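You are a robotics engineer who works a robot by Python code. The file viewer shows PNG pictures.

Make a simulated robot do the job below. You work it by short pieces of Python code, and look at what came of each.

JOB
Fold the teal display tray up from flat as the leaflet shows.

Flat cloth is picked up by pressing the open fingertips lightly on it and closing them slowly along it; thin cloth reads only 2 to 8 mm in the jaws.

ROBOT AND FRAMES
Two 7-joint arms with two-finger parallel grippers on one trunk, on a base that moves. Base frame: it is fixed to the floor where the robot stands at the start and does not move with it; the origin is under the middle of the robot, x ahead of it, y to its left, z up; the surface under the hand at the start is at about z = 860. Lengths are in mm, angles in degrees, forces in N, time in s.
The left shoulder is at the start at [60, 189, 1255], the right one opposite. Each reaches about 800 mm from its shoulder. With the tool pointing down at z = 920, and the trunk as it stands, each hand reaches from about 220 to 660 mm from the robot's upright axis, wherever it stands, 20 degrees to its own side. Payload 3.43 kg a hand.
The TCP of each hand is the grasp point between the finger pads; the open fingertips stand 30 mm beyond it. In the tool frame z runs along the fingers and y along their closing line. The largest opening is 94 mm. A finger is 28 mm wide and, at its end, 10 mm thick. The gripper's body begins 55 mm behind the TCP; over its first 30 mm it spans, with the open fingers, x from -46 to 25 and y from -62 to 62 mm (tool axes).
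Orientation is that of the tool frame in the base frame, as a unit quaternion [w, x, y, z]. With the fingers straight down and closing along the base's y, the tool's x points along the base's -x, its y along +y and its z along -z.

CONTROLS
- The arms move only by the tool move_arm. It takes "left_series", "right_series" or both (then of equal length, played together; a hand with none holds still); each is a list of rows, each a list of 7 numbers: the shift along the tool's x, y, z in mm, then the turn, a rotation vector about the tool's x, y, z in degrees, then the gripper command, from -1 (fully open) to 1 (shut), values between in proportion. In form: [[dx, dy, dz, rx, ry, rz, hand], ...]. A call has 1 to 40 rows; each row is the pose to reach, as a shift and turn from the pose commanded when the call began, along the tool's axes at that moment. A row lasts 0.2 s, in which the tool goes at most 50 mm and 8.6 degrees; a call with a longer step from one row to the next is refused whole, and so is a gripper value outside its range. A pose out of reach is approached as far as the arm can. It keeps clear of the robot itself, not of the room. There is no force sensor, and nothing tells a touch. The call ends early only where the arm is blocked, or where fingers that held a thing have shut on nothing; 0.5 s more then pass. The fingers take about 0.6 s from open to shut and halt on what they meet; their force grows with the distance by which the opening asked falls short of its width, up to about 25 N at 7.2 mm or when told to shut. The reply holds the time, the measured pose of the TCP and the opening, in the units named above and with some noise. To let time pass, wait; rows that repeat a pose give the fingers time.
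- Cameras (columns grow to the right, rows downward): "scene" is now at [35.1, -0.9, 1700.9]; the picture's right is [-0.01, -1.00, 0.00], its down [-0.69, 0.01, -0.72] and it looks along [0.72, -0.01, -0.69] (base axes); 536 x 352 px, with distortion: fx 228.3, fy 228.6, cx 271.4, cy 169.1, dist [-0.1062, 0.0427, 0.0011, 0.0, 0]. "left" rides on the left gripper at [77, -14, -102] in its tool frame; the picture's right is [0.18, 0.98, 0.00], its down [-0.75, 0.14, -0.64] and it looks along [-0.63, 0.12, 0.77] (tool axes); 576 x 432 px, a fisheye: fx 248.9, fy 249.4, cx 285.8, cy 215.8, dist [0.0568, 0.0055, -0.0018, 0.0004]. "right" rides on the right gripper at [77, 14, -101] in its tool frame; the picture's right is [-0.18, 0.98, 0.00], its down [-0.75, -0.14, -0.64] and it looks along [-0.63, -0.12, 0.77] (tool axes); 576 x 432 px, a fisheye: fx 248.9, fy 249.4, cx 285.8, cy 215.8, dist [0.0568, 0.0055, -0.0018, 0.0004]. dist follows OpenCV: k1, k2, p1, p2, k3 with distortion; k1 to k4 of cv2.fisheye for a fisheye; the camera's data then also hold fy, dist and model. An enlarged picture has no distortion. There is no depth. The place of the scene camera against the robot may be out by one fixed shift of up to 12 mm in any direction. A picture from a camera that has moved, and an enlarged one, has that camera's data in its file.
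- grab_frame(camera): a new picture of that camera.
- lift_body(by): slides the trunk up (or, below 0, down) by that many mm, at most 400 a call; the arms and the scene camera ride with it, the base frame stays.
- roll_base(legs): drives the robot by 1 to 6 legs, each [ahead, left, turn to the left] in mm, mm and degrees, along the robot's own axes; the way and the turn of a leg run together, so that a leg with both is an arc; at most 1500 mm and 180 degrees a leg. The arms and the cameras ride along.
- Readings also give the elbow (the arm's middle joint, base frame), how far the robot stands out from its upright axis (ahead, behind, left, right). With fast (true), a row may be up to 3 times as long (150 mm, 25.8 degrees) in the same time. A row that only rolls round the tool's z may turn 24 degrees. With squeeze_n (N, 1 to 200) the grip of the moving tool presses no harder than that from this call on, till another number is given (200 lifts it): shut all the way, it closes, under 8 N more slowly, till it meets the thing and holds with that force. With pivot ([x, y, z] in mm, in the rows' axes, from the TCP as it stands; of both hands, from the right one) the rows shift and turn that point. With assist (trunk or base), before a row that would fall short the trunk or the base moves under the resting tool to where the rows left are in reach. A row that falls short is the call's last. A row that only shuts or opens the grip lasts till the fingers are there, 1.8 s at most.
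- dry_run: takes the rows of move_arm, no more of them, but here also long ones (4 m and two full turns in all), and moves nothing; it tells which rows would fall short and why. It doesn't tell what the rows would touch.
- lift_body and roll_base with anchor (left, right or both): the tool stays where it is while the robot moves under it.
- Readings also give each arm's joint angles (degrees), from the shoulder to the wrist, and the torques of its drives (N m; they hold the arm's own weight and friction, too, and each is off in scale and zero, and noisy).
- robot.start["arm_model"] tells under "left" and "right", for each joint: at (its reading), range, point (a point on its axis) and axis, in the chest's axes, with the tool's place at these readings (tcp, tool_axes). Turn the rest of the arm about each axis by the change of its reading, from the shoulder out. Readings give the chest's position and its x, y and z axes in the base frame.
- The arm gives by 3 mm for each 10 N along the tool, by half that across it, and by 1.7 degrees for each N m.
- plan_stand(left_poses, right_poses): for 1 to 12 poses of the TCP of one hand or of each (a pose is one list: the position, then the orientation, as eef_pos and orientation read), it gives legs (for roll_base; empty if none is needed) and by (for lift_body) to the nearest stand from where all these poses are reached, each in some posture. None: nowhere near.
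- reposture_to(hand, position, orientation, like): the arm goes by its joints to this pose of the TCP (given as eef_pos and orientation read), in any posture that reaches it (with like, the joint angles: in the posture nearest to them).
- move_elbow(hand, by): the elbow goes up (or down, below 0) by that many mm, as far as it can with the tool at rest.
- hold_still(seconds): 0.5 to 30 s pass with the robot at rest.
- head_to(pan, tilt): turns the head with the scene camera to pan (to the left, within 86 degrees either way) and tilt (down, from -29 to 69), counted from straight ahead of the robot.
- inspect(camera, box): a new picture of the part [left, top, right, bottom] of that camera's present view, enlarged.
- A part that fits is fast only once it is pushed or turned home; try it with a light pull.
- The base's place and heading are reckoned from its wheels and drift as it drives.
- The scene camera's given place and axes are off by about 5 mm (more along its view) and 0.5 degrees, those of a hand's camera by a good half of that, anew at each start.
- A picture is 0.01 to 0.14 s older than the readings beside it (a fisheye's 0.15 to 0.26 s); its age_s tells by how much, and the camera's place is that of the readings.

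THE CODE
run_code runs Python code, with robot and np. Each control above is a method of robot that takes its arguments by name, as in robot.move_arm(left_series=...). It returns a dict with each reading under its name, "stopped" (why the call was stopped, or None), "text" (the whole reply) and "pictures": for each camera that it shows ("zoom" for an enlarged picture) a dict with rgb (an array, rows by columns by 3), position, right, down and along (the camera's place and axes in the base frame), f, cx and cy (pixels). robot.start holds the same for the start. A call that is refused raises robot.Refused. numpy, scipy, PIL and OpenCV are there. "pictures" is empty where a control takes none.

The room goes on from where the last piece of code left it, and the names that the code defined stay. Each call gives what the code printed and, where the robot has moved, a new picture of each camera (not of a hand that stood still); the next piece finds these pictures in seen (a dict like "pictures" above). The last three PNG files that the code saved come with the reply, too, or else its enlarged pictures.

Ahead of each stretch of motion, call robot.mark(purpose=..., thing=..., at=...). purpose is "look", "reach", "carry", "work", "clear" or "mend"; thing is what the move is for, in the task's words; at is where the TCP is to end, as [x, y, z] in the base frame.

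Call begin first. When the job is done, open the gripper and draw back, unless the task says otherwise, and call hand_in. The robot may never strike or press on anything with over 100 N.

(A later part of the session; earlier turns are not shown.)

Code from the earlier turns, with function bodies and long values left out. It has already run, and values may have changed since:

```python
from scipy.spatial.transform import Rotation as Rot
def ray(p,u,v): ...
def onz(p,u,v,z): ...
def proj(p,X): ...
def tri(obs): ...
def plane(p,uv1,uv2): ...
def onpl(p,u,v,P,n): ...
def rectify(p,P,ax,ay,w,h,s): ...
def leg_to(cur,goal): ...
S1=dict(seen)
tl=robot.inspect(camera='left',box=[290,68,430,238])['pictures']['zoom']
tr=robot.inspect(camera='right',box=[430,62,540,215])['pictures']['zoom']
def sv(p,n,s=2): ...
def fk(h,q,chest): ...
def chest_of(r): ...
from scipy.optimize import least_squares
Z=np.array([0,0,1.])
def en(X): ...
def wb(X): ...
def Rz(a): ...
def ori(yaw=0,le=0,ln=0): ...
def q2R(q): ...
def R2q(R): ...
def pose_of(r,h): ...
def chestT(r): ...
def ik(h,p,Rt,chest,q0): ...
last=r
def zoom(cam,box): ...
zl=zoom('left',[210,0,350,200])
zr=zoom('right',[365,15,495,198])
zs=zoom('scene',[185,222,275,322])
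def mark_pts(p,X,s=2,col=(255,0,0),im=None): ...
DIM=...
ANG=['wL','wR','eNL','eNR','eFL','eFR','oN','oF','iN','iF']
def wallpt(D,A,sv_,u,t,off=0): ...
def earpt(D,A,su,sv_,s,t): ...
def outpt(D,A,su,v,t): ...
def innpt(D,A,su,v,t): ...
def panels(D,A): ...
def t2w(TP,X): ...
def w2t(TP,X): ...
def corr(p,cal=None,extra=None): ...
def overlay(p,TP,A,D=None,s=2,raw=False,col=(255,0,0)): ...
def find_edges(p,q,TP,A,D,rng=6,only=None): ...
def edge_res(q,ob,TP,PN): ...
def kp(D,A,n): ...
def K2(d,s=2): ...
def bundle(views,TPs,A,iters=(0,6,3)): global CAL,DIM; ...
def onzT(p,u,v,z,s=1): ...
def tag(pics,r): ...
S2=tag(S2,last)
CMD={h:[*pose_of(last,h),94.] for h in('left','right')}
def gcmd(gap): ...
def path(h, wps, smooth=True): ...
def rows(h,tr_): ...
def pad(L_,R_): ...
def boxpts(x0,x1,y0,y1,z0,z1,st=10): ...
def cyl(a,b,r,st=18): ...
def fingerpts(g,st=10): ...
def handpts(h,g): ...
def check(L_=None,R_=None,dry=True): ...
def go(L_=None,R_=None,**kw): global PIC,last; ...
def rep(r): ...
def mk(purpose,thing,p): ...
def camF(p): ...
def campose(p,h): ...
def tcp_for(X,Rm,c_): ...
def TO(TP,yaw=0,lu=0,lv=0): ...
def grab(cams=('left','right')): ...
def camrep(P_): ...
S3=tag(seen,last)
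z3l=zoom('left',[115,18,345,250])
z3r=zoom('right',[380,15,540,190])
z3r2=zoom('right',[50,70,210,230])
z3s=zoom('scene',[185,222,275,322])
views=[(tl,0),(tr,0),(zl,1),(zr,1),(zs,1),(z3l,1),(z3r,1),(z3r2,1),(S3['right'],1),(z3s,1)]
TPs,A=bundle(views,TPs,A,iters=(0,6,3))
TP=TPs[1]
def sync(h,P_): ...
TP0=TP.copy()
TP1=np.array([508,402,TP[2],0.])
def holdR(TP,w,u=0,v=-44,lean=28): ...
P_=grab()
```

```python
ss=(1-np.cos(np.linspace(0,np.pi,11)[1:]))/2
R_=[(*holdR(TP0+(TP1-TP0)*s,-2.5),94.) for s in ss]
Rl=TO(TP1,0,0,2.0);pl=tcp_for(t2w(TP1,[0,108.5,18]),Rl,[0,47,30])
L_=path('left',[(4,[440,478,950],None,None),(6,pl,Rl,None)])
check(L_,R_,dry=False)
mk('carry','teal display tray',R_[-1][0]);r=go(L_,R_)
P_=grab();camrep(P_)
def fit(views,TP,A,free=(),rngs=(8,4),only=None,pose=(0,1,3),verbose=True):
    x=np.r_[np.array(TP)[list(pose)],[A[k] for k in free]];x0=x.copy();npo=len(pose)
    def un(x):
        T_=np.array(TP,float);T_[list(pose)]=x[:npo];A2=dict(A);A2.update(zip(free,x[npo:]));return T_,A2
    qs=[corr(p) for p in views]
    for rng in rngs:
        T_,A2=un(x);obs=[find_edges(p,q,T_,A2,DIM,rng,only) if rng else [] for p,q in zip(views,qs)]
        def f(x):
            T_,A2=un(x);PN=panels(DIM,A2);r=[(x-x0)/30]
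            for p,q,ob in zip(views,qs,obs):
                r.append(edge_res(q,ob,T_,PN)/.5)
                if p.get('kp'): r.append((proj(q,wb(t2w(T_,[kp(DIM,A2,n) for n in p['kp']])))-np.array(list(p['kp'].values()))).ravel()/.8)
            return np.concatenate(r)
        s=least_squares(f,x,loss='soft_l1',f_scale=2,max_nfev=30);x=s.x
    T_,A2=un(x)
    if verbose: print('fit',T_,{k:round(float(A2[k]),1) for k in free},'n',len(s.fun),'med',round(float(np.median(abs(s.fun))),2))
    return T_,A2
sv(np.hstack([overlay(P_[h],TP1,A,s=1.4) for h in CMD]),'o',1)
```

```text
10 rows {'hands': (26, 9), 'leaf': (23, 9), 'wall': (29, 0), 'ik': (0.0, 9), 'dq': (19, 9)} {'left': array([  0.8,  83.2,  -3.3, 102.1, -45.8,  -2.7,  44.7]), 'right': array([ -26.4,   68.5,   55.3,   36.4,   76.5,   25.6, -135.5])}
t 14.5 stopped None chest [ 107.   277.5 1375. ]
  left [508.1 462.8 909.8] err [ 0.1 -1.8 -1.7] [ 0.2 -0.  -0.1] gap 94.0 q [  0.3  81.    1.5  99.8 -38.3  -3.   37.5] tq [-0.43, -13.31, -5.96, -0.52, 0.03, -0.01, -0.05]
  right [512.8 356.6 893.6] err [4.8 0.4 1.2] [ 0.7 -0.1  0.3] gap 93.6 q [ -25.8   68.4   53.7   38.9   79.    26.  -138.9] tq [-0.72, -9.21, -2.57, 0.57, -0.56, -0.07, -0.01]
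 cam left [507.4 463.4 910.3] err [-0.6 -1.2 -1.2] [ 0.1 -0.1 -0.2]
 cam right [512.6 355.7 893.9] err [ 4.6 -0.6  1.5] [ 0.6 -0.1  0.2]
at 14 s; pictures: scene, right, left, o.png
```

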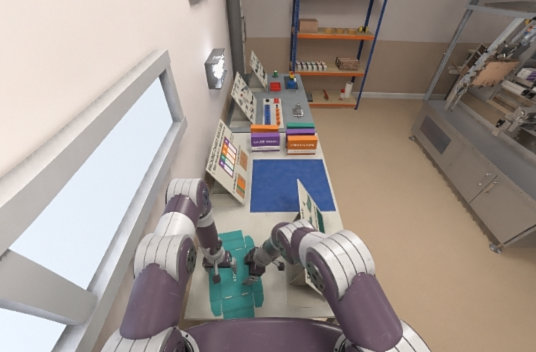

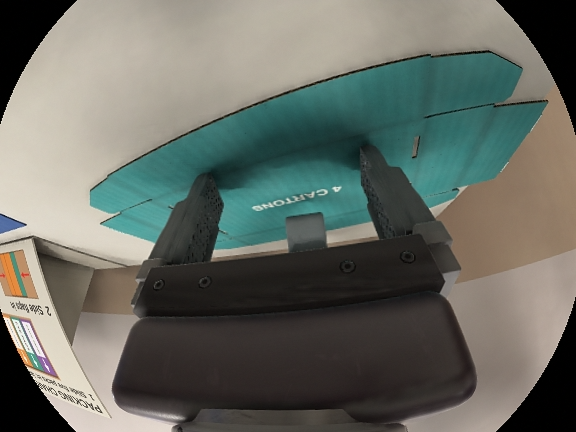

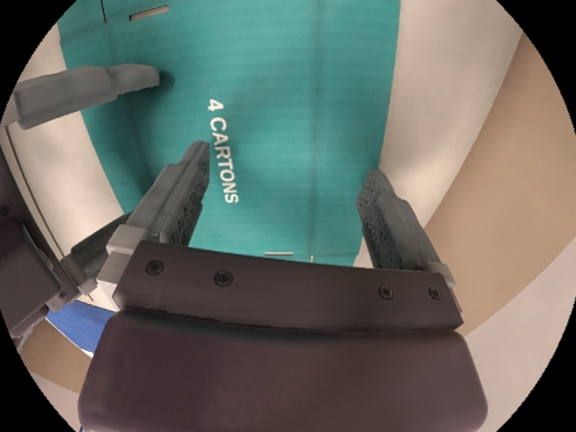

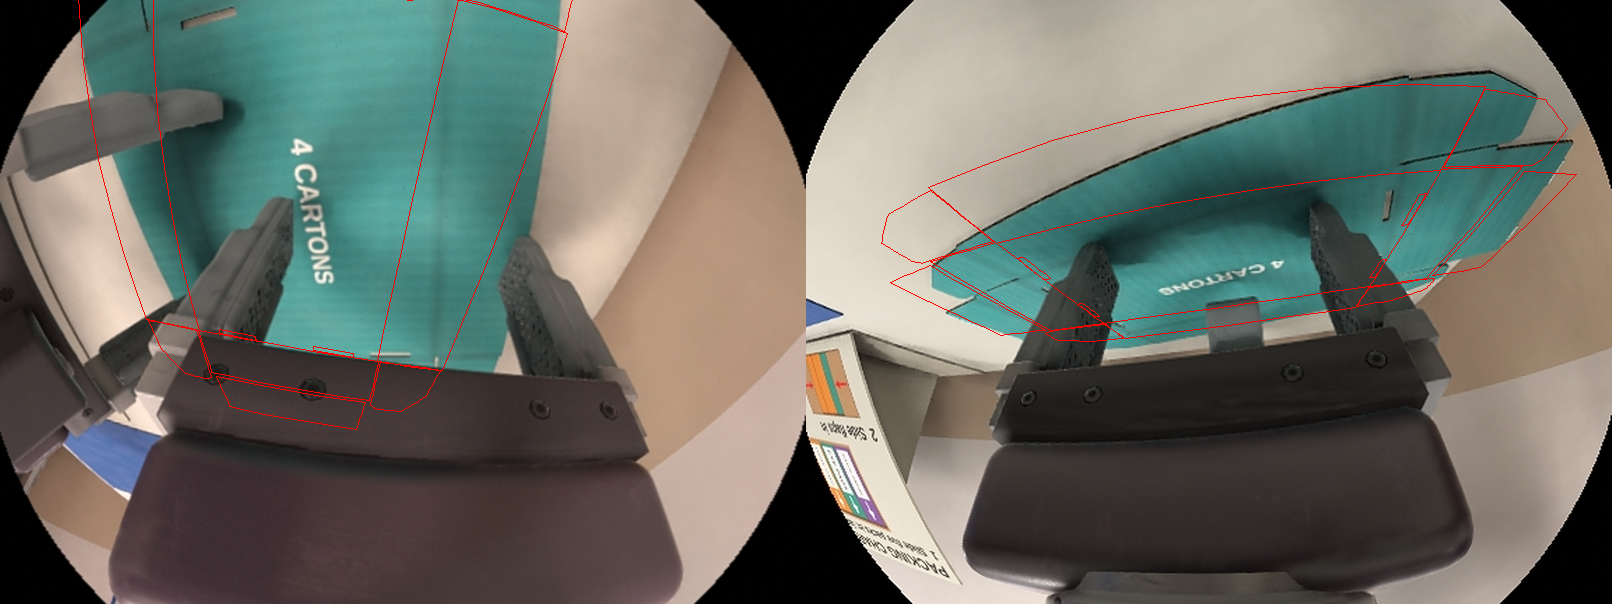

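```python
P_['right']['kp']=K2(dict(flapNR=(547,101),flapFR=(101,223),wallNR=(430,56),slotNR=(416,146)),1)
P_['left']['kp']=K2(dict(slotNR=(150,13),slotFL=(279,254)),1)
A={k:0. for k in ANG}
TP,_=fit([P_['left'],P_['right']],TP1,A,rngs=(0,4,3))
zs4=zoom('scene',[185,170,350,325]);zl4=zoom('left',[250,60,430,270])
fit([zs4],TP,A);fit([P_['left'],zl4],TP,A,pose=(0,1,2,3))
overlay(zs4,TP,A).save('os.png');sv(np.hstack([overlay(P_[h],TP,A,s=1.4) for h in CMD]),'o',1);overlay(zl4,TP,A,s=1.5).save('ol.png')
```

```text
fit [513.8 418.3 861.8  12.4] {} n 123 med 2.53
fit [513.4 420.6 861.8  12.1] {} n 83 med 0.2
fit [513.3 418.7 860.4  12.1] {} n 61 med 0.4
at 14 s; pictures: os.png, o.png, ol.png
```

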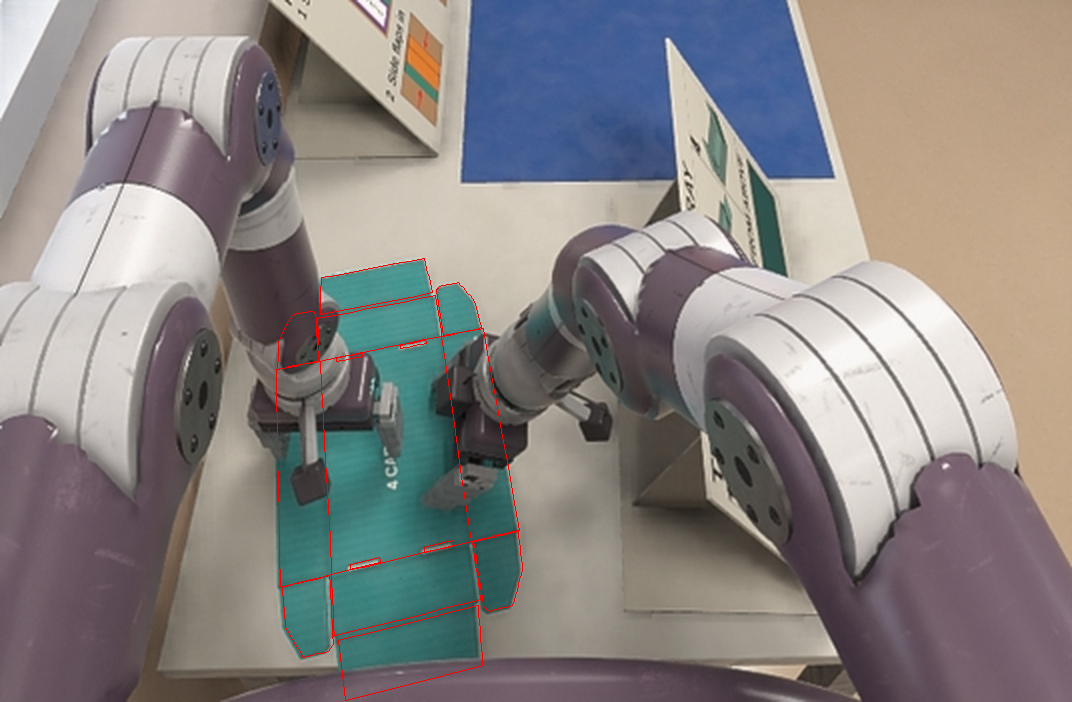

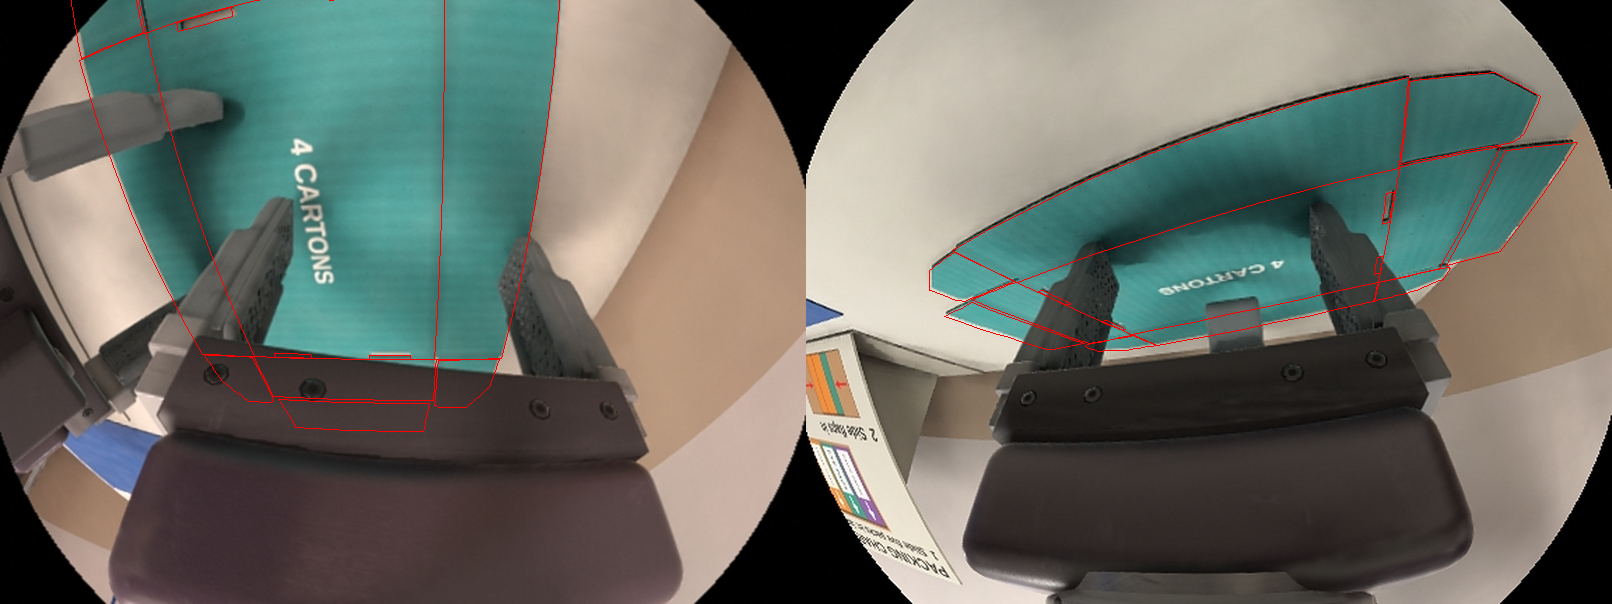

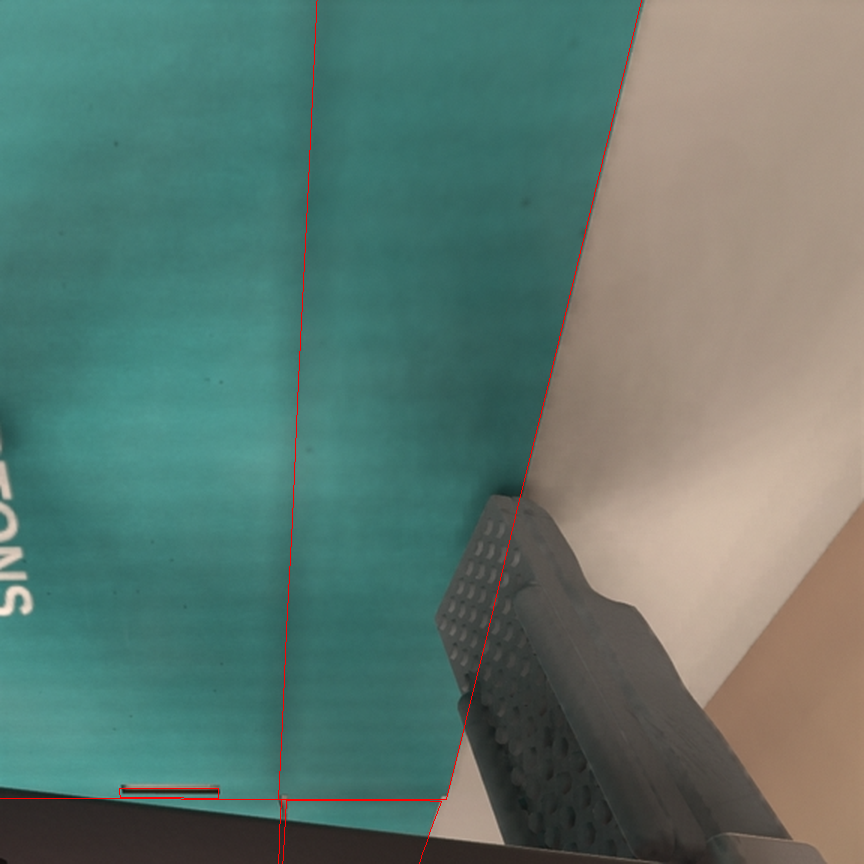

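```python
def csync(h,P_): CMD[h][:2]=campose(P_[h],h)
csync('left',P_);TPl=np.array([513.3,418.7,860.4,12.1])
Rl=TO(TPl,0,0,2.2)
def padL(v,w,u=-10,gap=94,Rm=None,T=None):
    Rm=Rl if Rm is None else Rm
    return tcp_for(t2w(TPl if T is None else T,[u,v,w]),Rm,[0,gap/2,30])
L_=path('left',[(4,padL(108.5,5),Rl,None),(3,padL(108.5,-1.8),None,None)])
check(L_,None,dry=False)
mk('reach','left long wall of the tray',L_[-1][0]);r=go(L_)
P_=grab();camrep(P_)
zl5=zoom('left',[250,60,430,270]);T5,_=fit([P_['left'],zl5],TPl,A,pose=(0,1,2,3))
def tips(h,P_,T,gap=None):
    p,Rm=campose(P_[h],h);g=last[h+'_finger_gap'] if gap is None else gap
    return w2t(T,np.array([[sx*14,sy*g/2,30] for sy in(1,-1) for sx in(1,-1)])@Rm.T+p)
print(tips('left',P_,T5))
sv(zoom('left',[335,145,415,225]),'tip',1.5)
```

```text
7 rows {'hands': (30, 0), 'leaf': (23, 0), 'wall': (24, 3), 'ik': (0.0, 6), 'dq': (7, 0)} {'left': array([  3.1,  78.3,  13.5,  93.1, -22.3,  -5.6,  30.9]), 'right': array([ -26.4,   68.6,   53.7,   39.1,   79.1,   25.3, -138.4])}
t 16.3 stopped None chest [ 105.6  277.8 1375.2]
  left [492.8 478.6 892.5] err [2.4 0.7 2.1] [0.5 0.2 0.2] gap 94.0 q [  3.   77.9  13.8  92.6 -20.3  -4.9  29.4] tq [-0.4, -11.04, -5.16, -1.33, -0.08, -0.93, 0.0]
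  right [512.3 356.5 894.7] err [4.3 0.2 2.3] [ 0.6 -0.1  0.3] gap 93.7 q [ -25.8   68.7   53.4   38.9   78.8   26.  -138.7] tq [-0.38, -9.06, -2.96, 0.14, -0.49, 0.04, 0.01]
 cam left [491.7 478.3 893.3] err [1.3 0.4 2.9] [0.4 0.2 0.3]
 cam right [512.4 355.  893.6] err [ 4.4 -1.3  1.2] [ 0.6 -0.1  0.3]
fit [517.9 419.7 861.6  12.4] {} n 39 med 0.4
[[-27.2 108.9   0.2]
 [  0.8 109.    0.2]
 [-27.1  15.    3.1]
 [  0.9  15.    3. ]]
at 16 s; pictures: scene, left, tip.png
```

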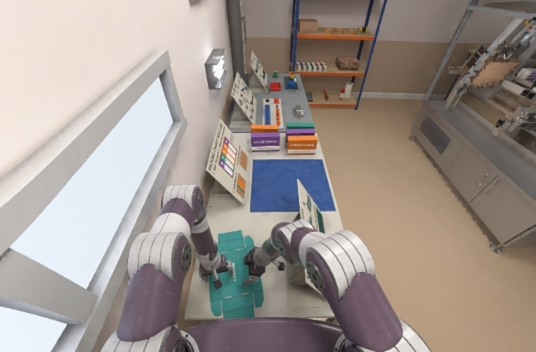

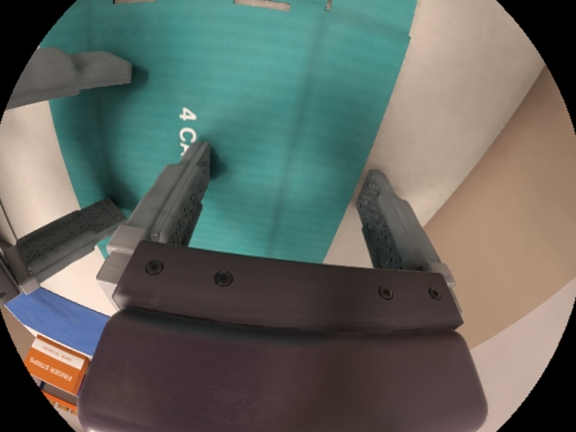

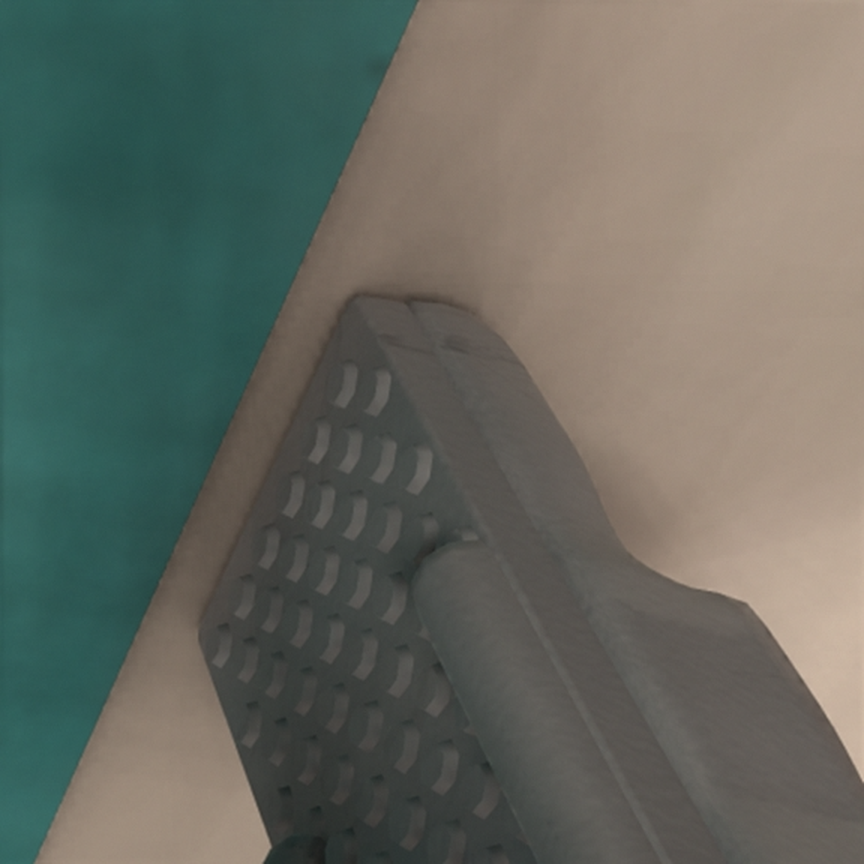

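```python
p=CMD['left'][0]+[0,0,1.3]
mk('work','left long wall of the tray',p+[0,0,30])
r=go(path('left',[(1,p,None,0),(2,None,None,0)]),squeeze_n=3)
P_=grab();camrep(P_);print(tips('left',P_,T5))
sv(zoom('left',[300,125,420,245]),'tip',1.5)
```

```text
t 17.3 stopped None chest [ 106.8  278.3 1375.4]
  left [491.3 479.6 891.8] err [0.9 1.7 0.1] [0.4 0.4 0.2] gap 83.0 q [  3.   77.9  13.6  92.8 -21.3  -4.7  30.2] tq [-1.94, -12.73, -6.03, -0.51, -0.26, -1.18, 0.06]
  right [512.2 356.3 894.6] err [4.2 0.  2.2] [ 0.5 -0.1  0.2] gap 93.7 q [ -25.8   68.4   53.6   39.1   78.8   25.9 -138.8] tq [-1.45, -9.49, -3.49, -0.42, -0.25, 0.17, 0.05]
 cam left [491.5 479.9 893.1] err [1.1 2.  1.4] [0.5 0.4 0.3]
 cam right [513.4 355.5 893.3] err [ 5.4 -0.8  0.9] [ 0.3 -0.   0.2]
[[-27.1 105.1   0.3]
 [  0.9 105.1   0.2]
 [-27.1  22.1   2.7]
 [  0.9  22.1   2.6]]
at 19 s; pictures: scene, left, tip.png
```

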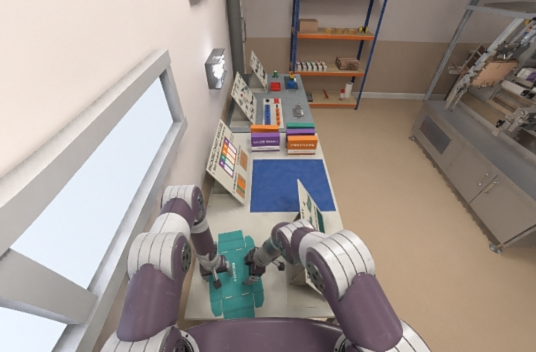

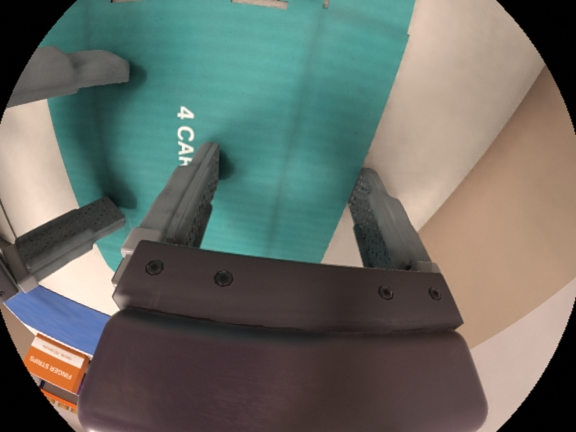

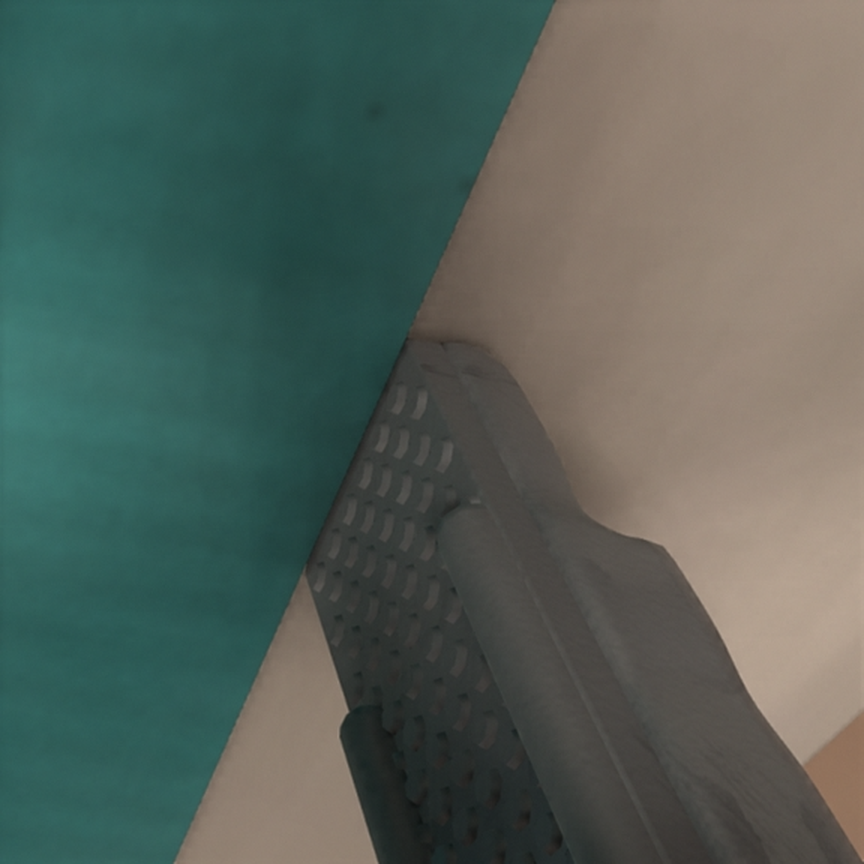

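```python
p0=CMD['left'][0].copy();Vv=Rz(12.1)@[0,1,0];Uu=Rz(12.1)@[1,0,0];H=43.4
L_=[(p0+Z*h-Vv*(H-np.sqrt(H*H-h*h)),Rl,0) for h in(1.5,4,8,13,18,23)]
r=go(L_)
P_=grab();camrep(P_);print(tips('left',P_,T5))
sv(zoom('left',[280,105,440,265]),'tip',1.5)
```

```text
t 22.3 stopped None chest [ 105.8  276.7 1375.2]
  left [492.4 471.7 913.6] err [ 0.6  0.3 -1.1] [-0.  -0.1  0.3] gap 65.9 q [  2.   74.3  12.7  97.6 -23.   -5.5  32.9] tq [-0.54, -12.12, -5.76, -0.15, -0.02, -0.1, 0.01]
  right [512.  356.  895.4] err [ 4.  -0.3  3. ] [ 0.5 -0.1  0.2] gap 93.7 q [ -25.8   68.4   53.7   39.1   78.8   26.  -138.8] tq [-0.62, -10.48, -3.24, -0.55, -0.2, -0.08, -0.02]
 cam left [491.6 471.2 914.5] err [-0.2 -0.2 -0.2] [-0.1  0.2  0.1]
 cam right [513.3 355.1 893.3] err [ 5.3 -1.2  0.9] [ 0.3 -0.   0.3]
[[-28.7  87.8  21.6]
 [ -0.7  87.7  21.5]
 [-28.9  21.9  24.2]
 [ -0.9  21.8  24.1]]
at 24 s; pictures: scene, left, tip.png
```

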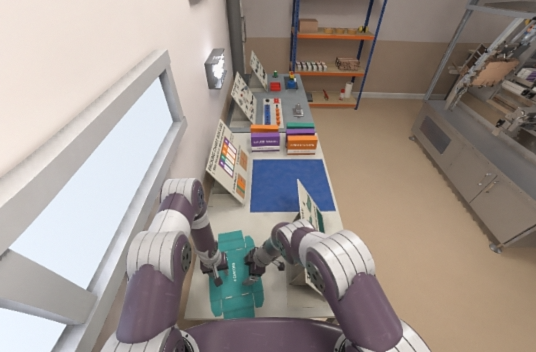

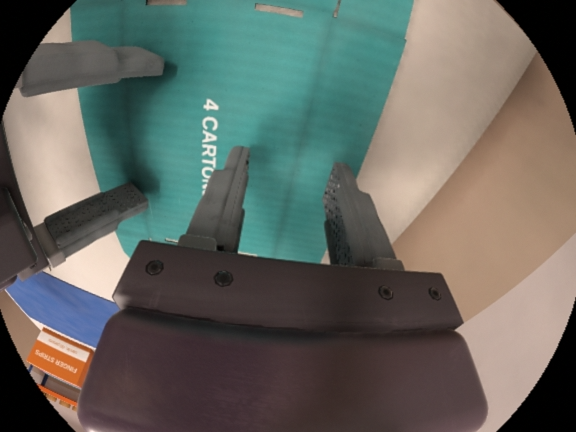

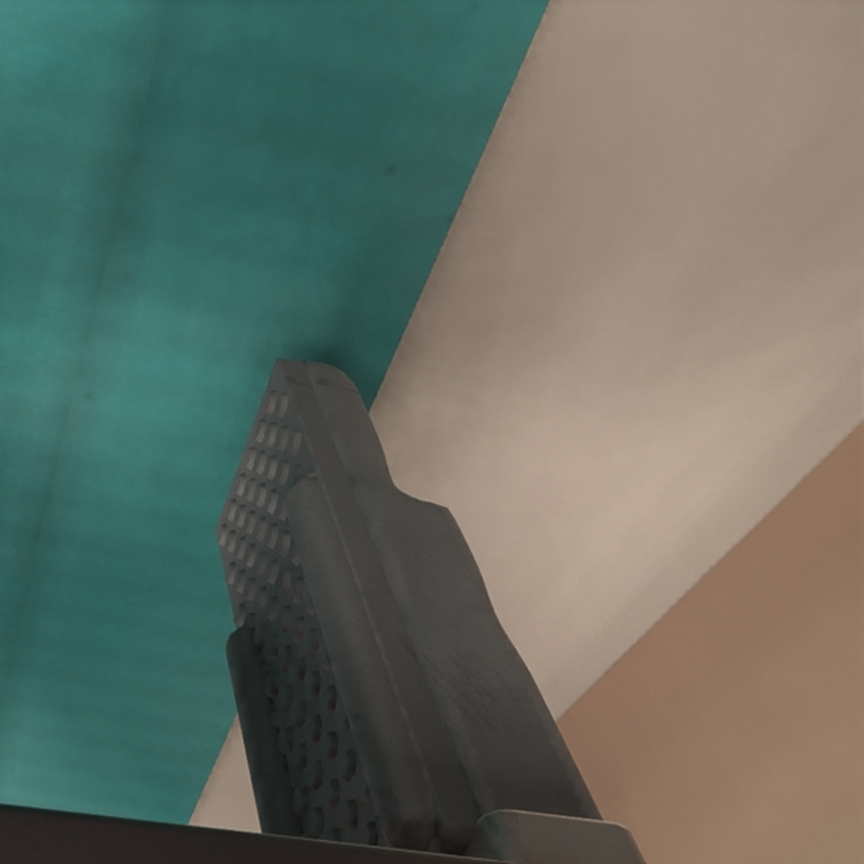

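```python
zs5=zoom('scene',[190,222,280,322])
T6,A6=fit([zs5],TP,A,free=('wL',),rngs=(8,4))
fit([P_['left'],P_['right']],TP,A,free=('wL',),rngs=(8,4),pose=(0,1,2,3))
overlay(zs5,T6,A).save('os.png');overlay(P_['left'],T6,A).save('ol.png')
zr5=zoom('right',[380,150,480,240]);sv(zr5,'zr',1.5)
print(last['text'])
```

```text
fit [512.  419.4 861.8  12.2] {'wL': 2.4} n 87 med 0.21
fit [512.9 418.3 859.4  12.1] {'wL': 0.4} n 135 med 0.42
time_s: 22.3
left_eef_pos: [679.2, 60.3, 913.6]
left_orientation: [-0.004, 0.228, 0.974, -0.019]
left_finger_gap: 65.9
left_joint angles: [2.0, 74.3, 12.7, 97.6, -23.0, -5.5, 32.9]
left_joint torques: [-0.54, -12.12, -5.76, -0.15, -0.02, -0.1, 0.01]
left_elbow: [671.3, 75.8, 1390.1]
right_eef_pos: [622.1, -42.3, 895.4]
right_orientation: [0.222, -0.421, 0.873, 0.106]
right_finger_gap: 93.7
right_joint angles: [-25.8, 68.4, 53.7, 39.1, 78.8, 26.0, -138.8]
right_joint torques: [-0.62, -10.48, -3.24, -0.55, -0.2, -0.08, -0.02]
right_elbow: [442.9, -94.7, 1323.4]
left joints allow a turn about the tool's z of: [340.0, -140.0]
trunk travel left (down, up): [-947.0, 43.0]
robot x, y, heading: [253.5, 149.3, -38.6]
stands out: [470.0, 243.0, 267.0, 276.0]
chest position: [255.6, 149.8, 1375.2]
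chest axes: [[0.7835, -0.6213, -0.0016], [0.6213, 0.7835, -0.0004], [0.0015, -0.0007, 1.0]]
head pan, tilt: [-0.6, 44.0]
at 26 s; pictures: os.png, ol.png, zr.png
```

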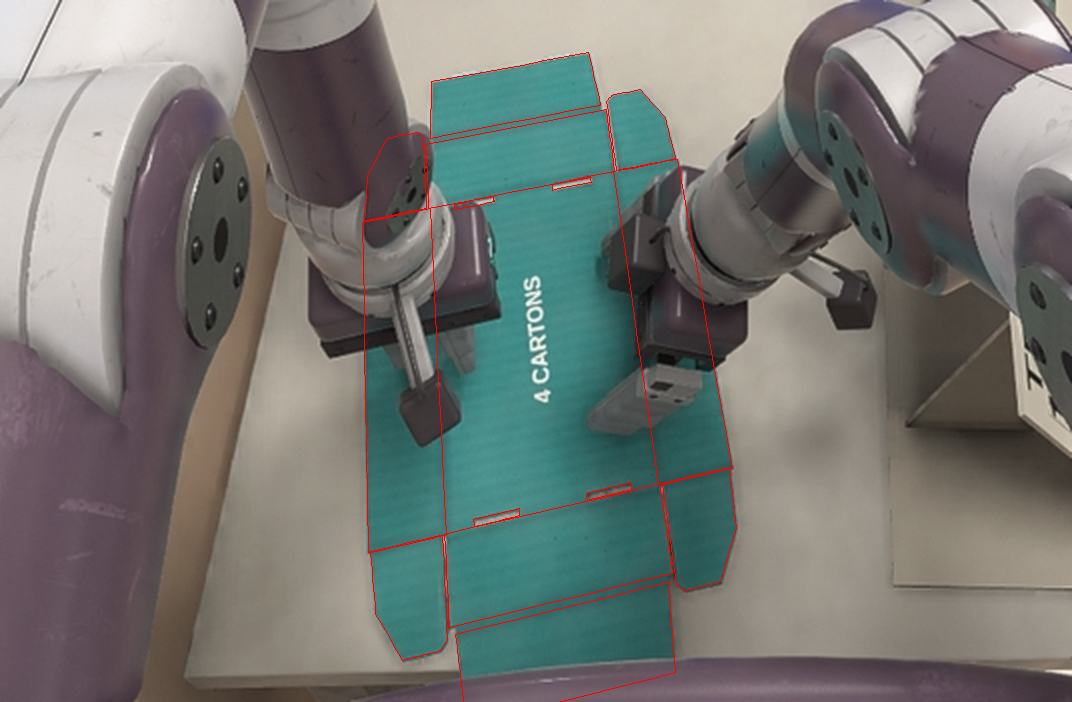

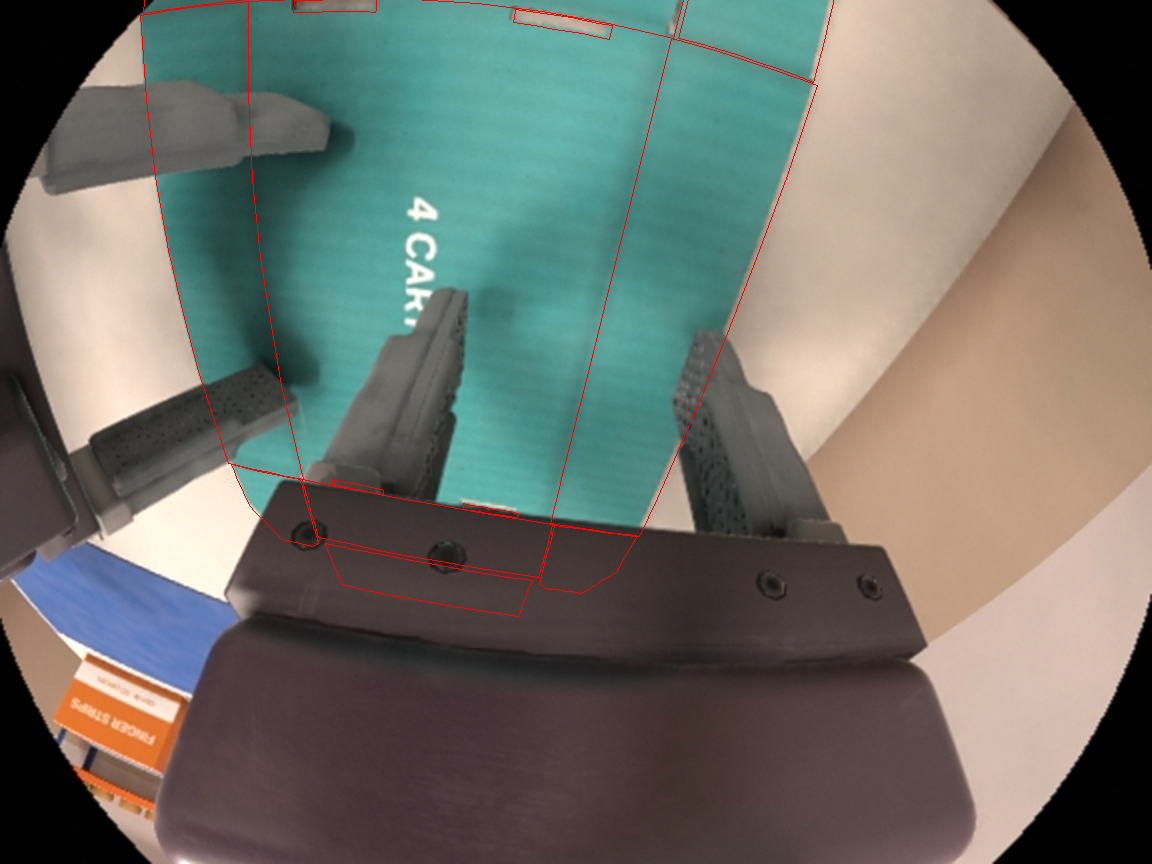

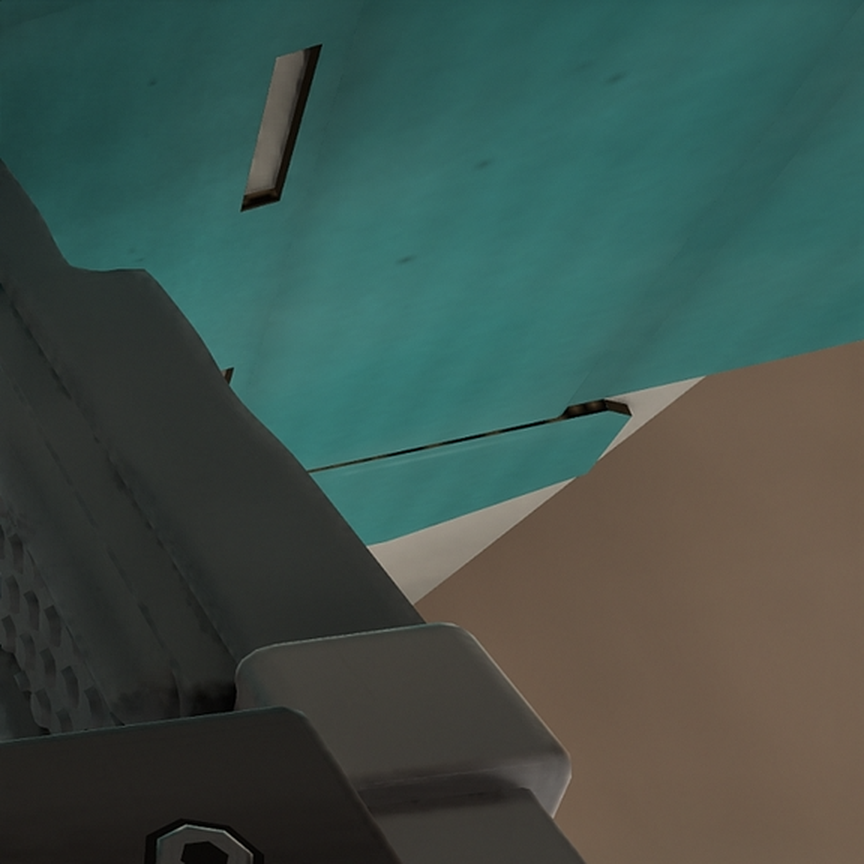

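```python
ch=chestT(last)
for h,p,R_ in [('left',tcp_for([320,470,842],ori(0,0,18),[0,47,30]),ori(0,0,18)),('left',tcp_for([320,420,895],ori(0,0,0),[0,47,30]),ori(0,0,0)),('right',tcp_for([320,274,842],ori(0,0,-18),[0,-47,30]),ori(0,0,-18)),('left',tcp_for([305,400,842],ori(-90,-15,0),[0,-47,30]),ori(-90,-15,0)),('right',tcp_for([305,400,842],ori(90,-20,0),[0,47,30]),ori(90,-20,0)),('right',[450,365,890],ori(90))]:
    q,e=ik(h,np.array(p),R_,ch,np.array(last[h+'_joint angles']));P,_=fk(h,q,ch);print(h,p,q,round(e,1),'elbow',P[3],'wrist',P[5])
wa=zoom('scene',[120,30,230,190]);sv(wa,'wa')
sv(S2['scene'],'s2',2);sv(S1['scene'],'s1',2)
```

```text
left [320.  434.6 885.1] [ 11.4  79.5  30.4 106.7 -30.3 -36.9  12.8] 0.0 elbow [ 451.   525.  1317.7] wrist [ 320.   497.9 1080. ]
left [320. 373. 925.] [-30.9  69.8  27.7 115.8   0.1 -33.4  30.6] 0.0 elbow [ 423.3  312.1 1374.9] wrist [ 320.  373. 1130.]
right [320.  309.4 885.1] [ -45.3   49.5   78.9   59.4  148.1   24.2 -103.4] 0.0 elbow [ 321.9  247.8 1352.8] wrist [ 320.1  246.1 1080. ]
left [342.6 400.  883.1] [-27.8  71.8  46.2  98.3   9.  -50.1 -69.1] 0.0 elbow [ 407.1  338.9 1319.5] wrist [ 289.6  400.  1081.2]
right [338.9 400.  886.3] [ -71.4   59.7   63.    48.1   97.3  -19.1 -117.2] 0.0 elbow [ 244.8  327.1 1340.6] wrist [ 268.8  400.1 1078.9]
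right [450, 365, 890] [-43.9  65.2  54.3  38.8  -0.   21.6 -45.8] 0.0 elbow [ 355.4  273.  1333.7] wrist [ 450.  365. 1095.]
at 26 s; pictures: wa.png, s2.png, s1.png
```

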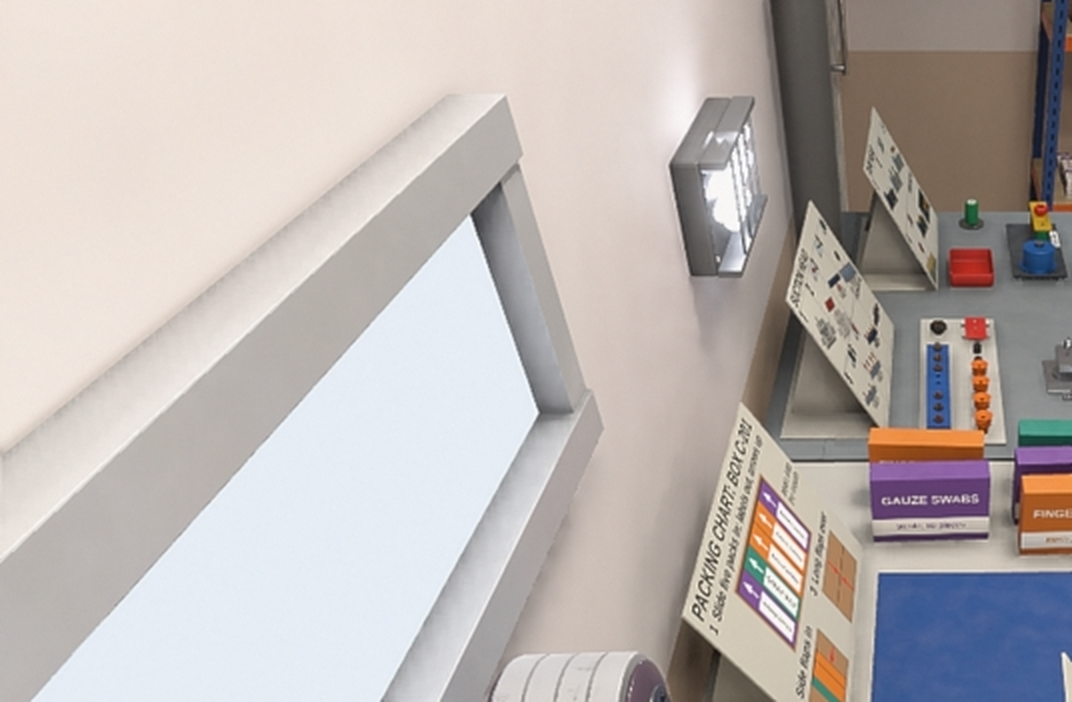

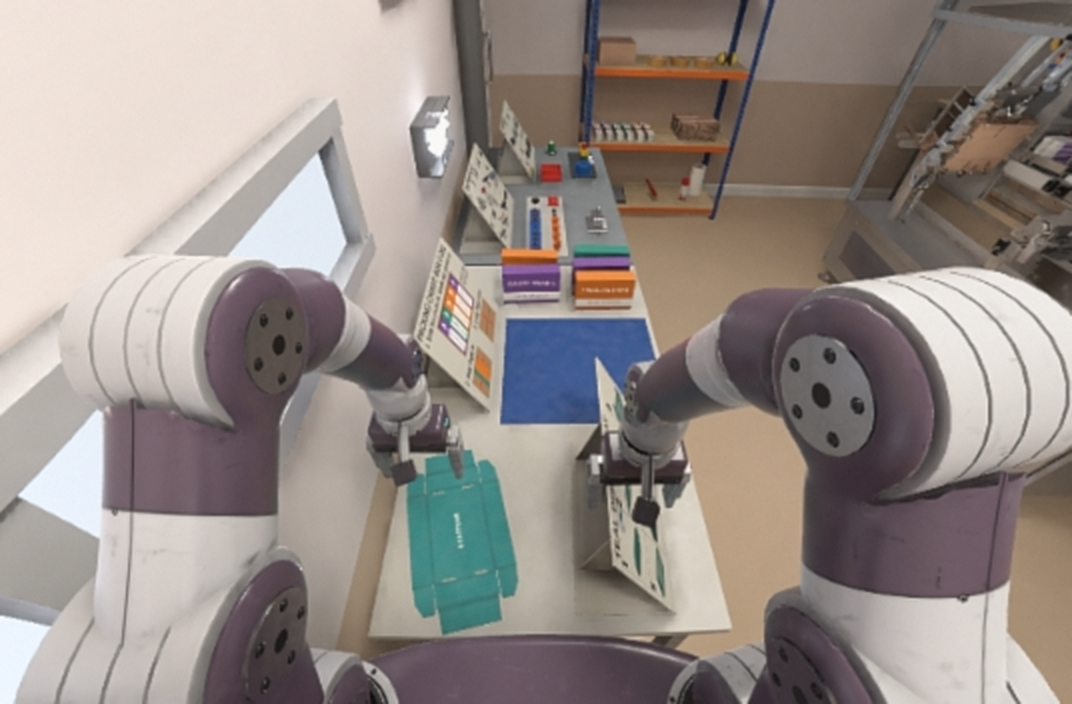

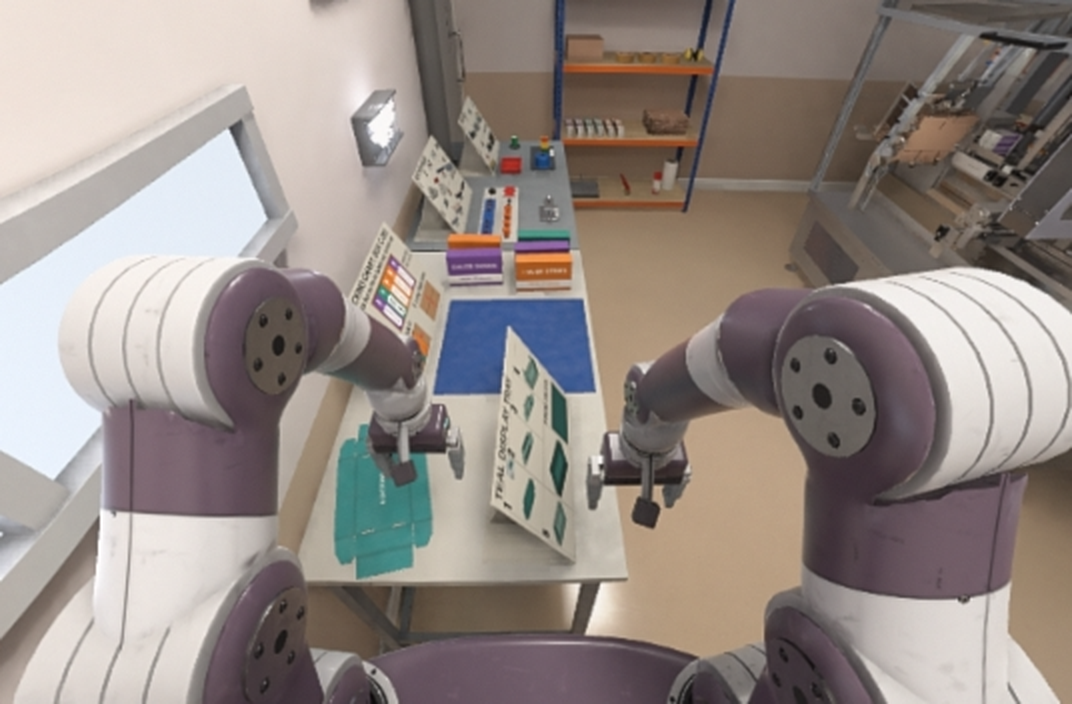

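```python
s1t=dict(S1['scene']);s1t['cam']='scene'
X,e=tri([(corr(wa),302,214),(corr(s1t),148.8,112.8)]);print(en(X),e)
X,e=tri([(corr(wa),252.5,47.5),(corr(s1t),122.3,42)]);print(en(X),e)
TP=np.array([512.8,418.8,862.2,12.1])
def holdR(TP,w,u=33,v=-22,lean=10):
    Rm=TO(TP,90,0,-lean);return tcp_for(t2w(TP,[u,v,w]),Rm,[14,0,30]),Rm
R_=path('right',[(2,CMD['right'][0]+[0,0,12],None,None),(5,*holdR(TP,8),None),(3,*holdR(TP,-4.5),None)])
L_=path('left',[(5,[405,478,925],ori(0,0,3),94)])
check(L_,R_)
```

```text
[ 842.2  571.6 1356.8] [0.0, 0.0]
[ 860.5  579.4 1615.2] [0.6, 0.6]
10 rows {'hands': (21, 4), 'leaf': (24, 0), 'wall': (16, 4), 'ik': (0.0, 9), 'dq': (16, 4)} {'left': array([  5.2,  66.6,  26.3, 107.1,  -8.7, -19.9,   2.8]), 'right': array([-36.3,  92.7,  11.9,  40.7,  17.5,  31.7, -80.2])}
every row is in reach
at 26 s; pictures: scene, left
```

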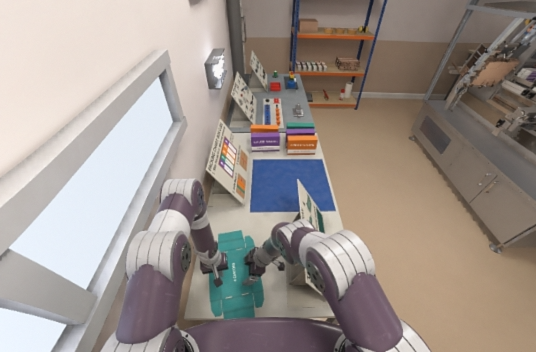

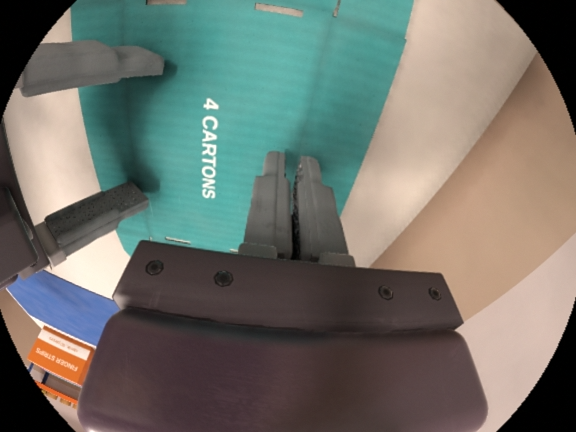

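```python
L_=path('left',[(5,[402,468,922],ori(0,0,4),94)])
mk('mend','teal display tray',R_[-1][0]);r=go(L_,R_,squeeze_n=200)
P_=grab();camrep(P_)
TPr,_=fit([P_['right']],TP,A,pose=(0,1,2,3));print(tips('right',P_,TPr))
```

```text
t 28.8 stopped None chest [ 105.2  277.2 1374.7]
  left [402.6 470.4 921.4] err [ 0.6  2.4 -0.6] [-0.3 -0.1  0.4] gap 93.8 q [  4.1  65.9  28.7 105.5 -12.3 -20.2   7.5] tq [-0.21, -10.33, -4.49, 0.76, -0.05, 0.04, 0.05]
  right [548.8 412.3 893.4] err [ 1.  -0.3  3.7] [ 0.3 -0.1  0.1] gap 94.2 q [-36.   92.8   8.2  45.9  18.9  30.1 -81.9] tq [0.24, -13.53, -6.33, -2.68, -0.15, -0.85, 0.07]
 cam left [404.2 469.2 924.2] err [2.2 1.2 2.2] [-0.2  0.   0.2]
 cam right [550.2 410.  894. ] err [ 2.3 -2.6  4.3] [ 0.2 -0.  -0. ]
fit [513.4 416.7 861.   12.1] {} n 62 med 0.41
[[-12.6 -22.7   0.9]
 [-12.6   4.8   5.9]
 [ 81.6 -22.7   1. ]
 [ 81.6   4.8   6. ]]
at 29 s; pictures: scene, right, left
```

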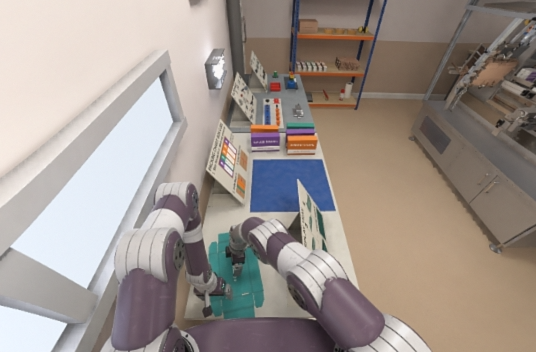

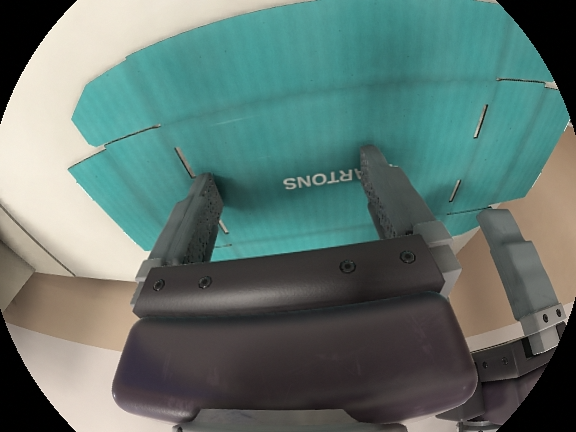

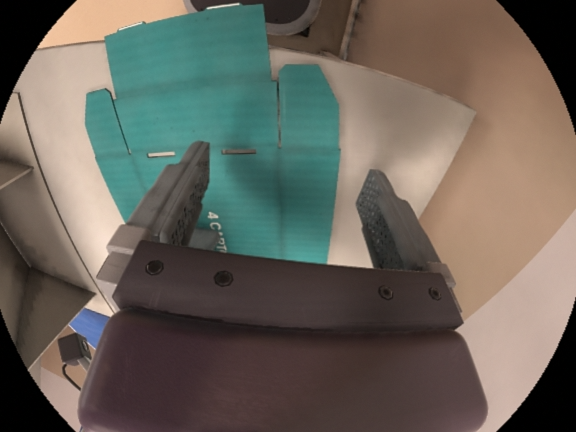

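```python
TP0=TP.copy();TP1=np.array([510,367,TP[2],-0.5])
ss=(1-np.cos(np.linspace(0,np.pi,10)[1:]))/2
R_=[(*holdR(TP0+(TP1-TP0)*s,-5.5),94.) for s in ss]
check(None,R_,dry=False)
mk('carry','teal display tray',R_[-1][0]);r=go(None,R_)
P_=grab();camrep(P_)
zs6=zoom('scene',[195,225,290,322])
sv(np.hstack([overlay(P_[h],TP1,A,s=1.4) for h in CMD]),'o',1)
TP,_=fit([P_['left']],TP1,A,rngs=(14,8,4,3))
```

```text
9 rows {'hands': (33, 0), 'leaf': (78, 8), 'wall': (24, 0), 'ik': (0.0, 8), 'dq': (2, 5)} {'left': array([  3.6,  65.9,  28.8, 105.4, -11.5, -20.2,   6.9]), 'right': array([-31. ,  84. ,  17.1,  56.7,  27.1,  19. , -83.7])}
t 31.1 stopped None chest [ 106.   278.8 1376.2]
  left [402.8 470.9 921.1] err [ 0.8  2.9 -0.9] [-0.3 -0.1  0.4] gap 93.8 q [  4.   65.8  28.7 105.5 -12.3 -20.2   7.5] tq [-0.02, -10.91, -4.35, 1.5, 0.02, -0.02, -0.02]
  right [546.3 355.6 893.8] err [3.5 2.3 5.1] [0.6 0.  0.4] gap 93.8 q [-30.8  82.8  17.8  56.8  28.3  19.2 -85.3] tq [2.19, -8.78, -2.63, 0.52, -0.71, -0.33, -0.05]
 cam left [404.5 469.9 923.1] err [2.5 1.9 1.1] [-0.3  0.1  0.3]
 cam right [547.  356.  894.2] err [4.2 2.7 5.6] [ 0.4 -0.   0.2]
fit [511.3 378.5 862.2   7.2] {} n 77 med 1.17
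at 31 s; pictures: scene, right, o.png
```

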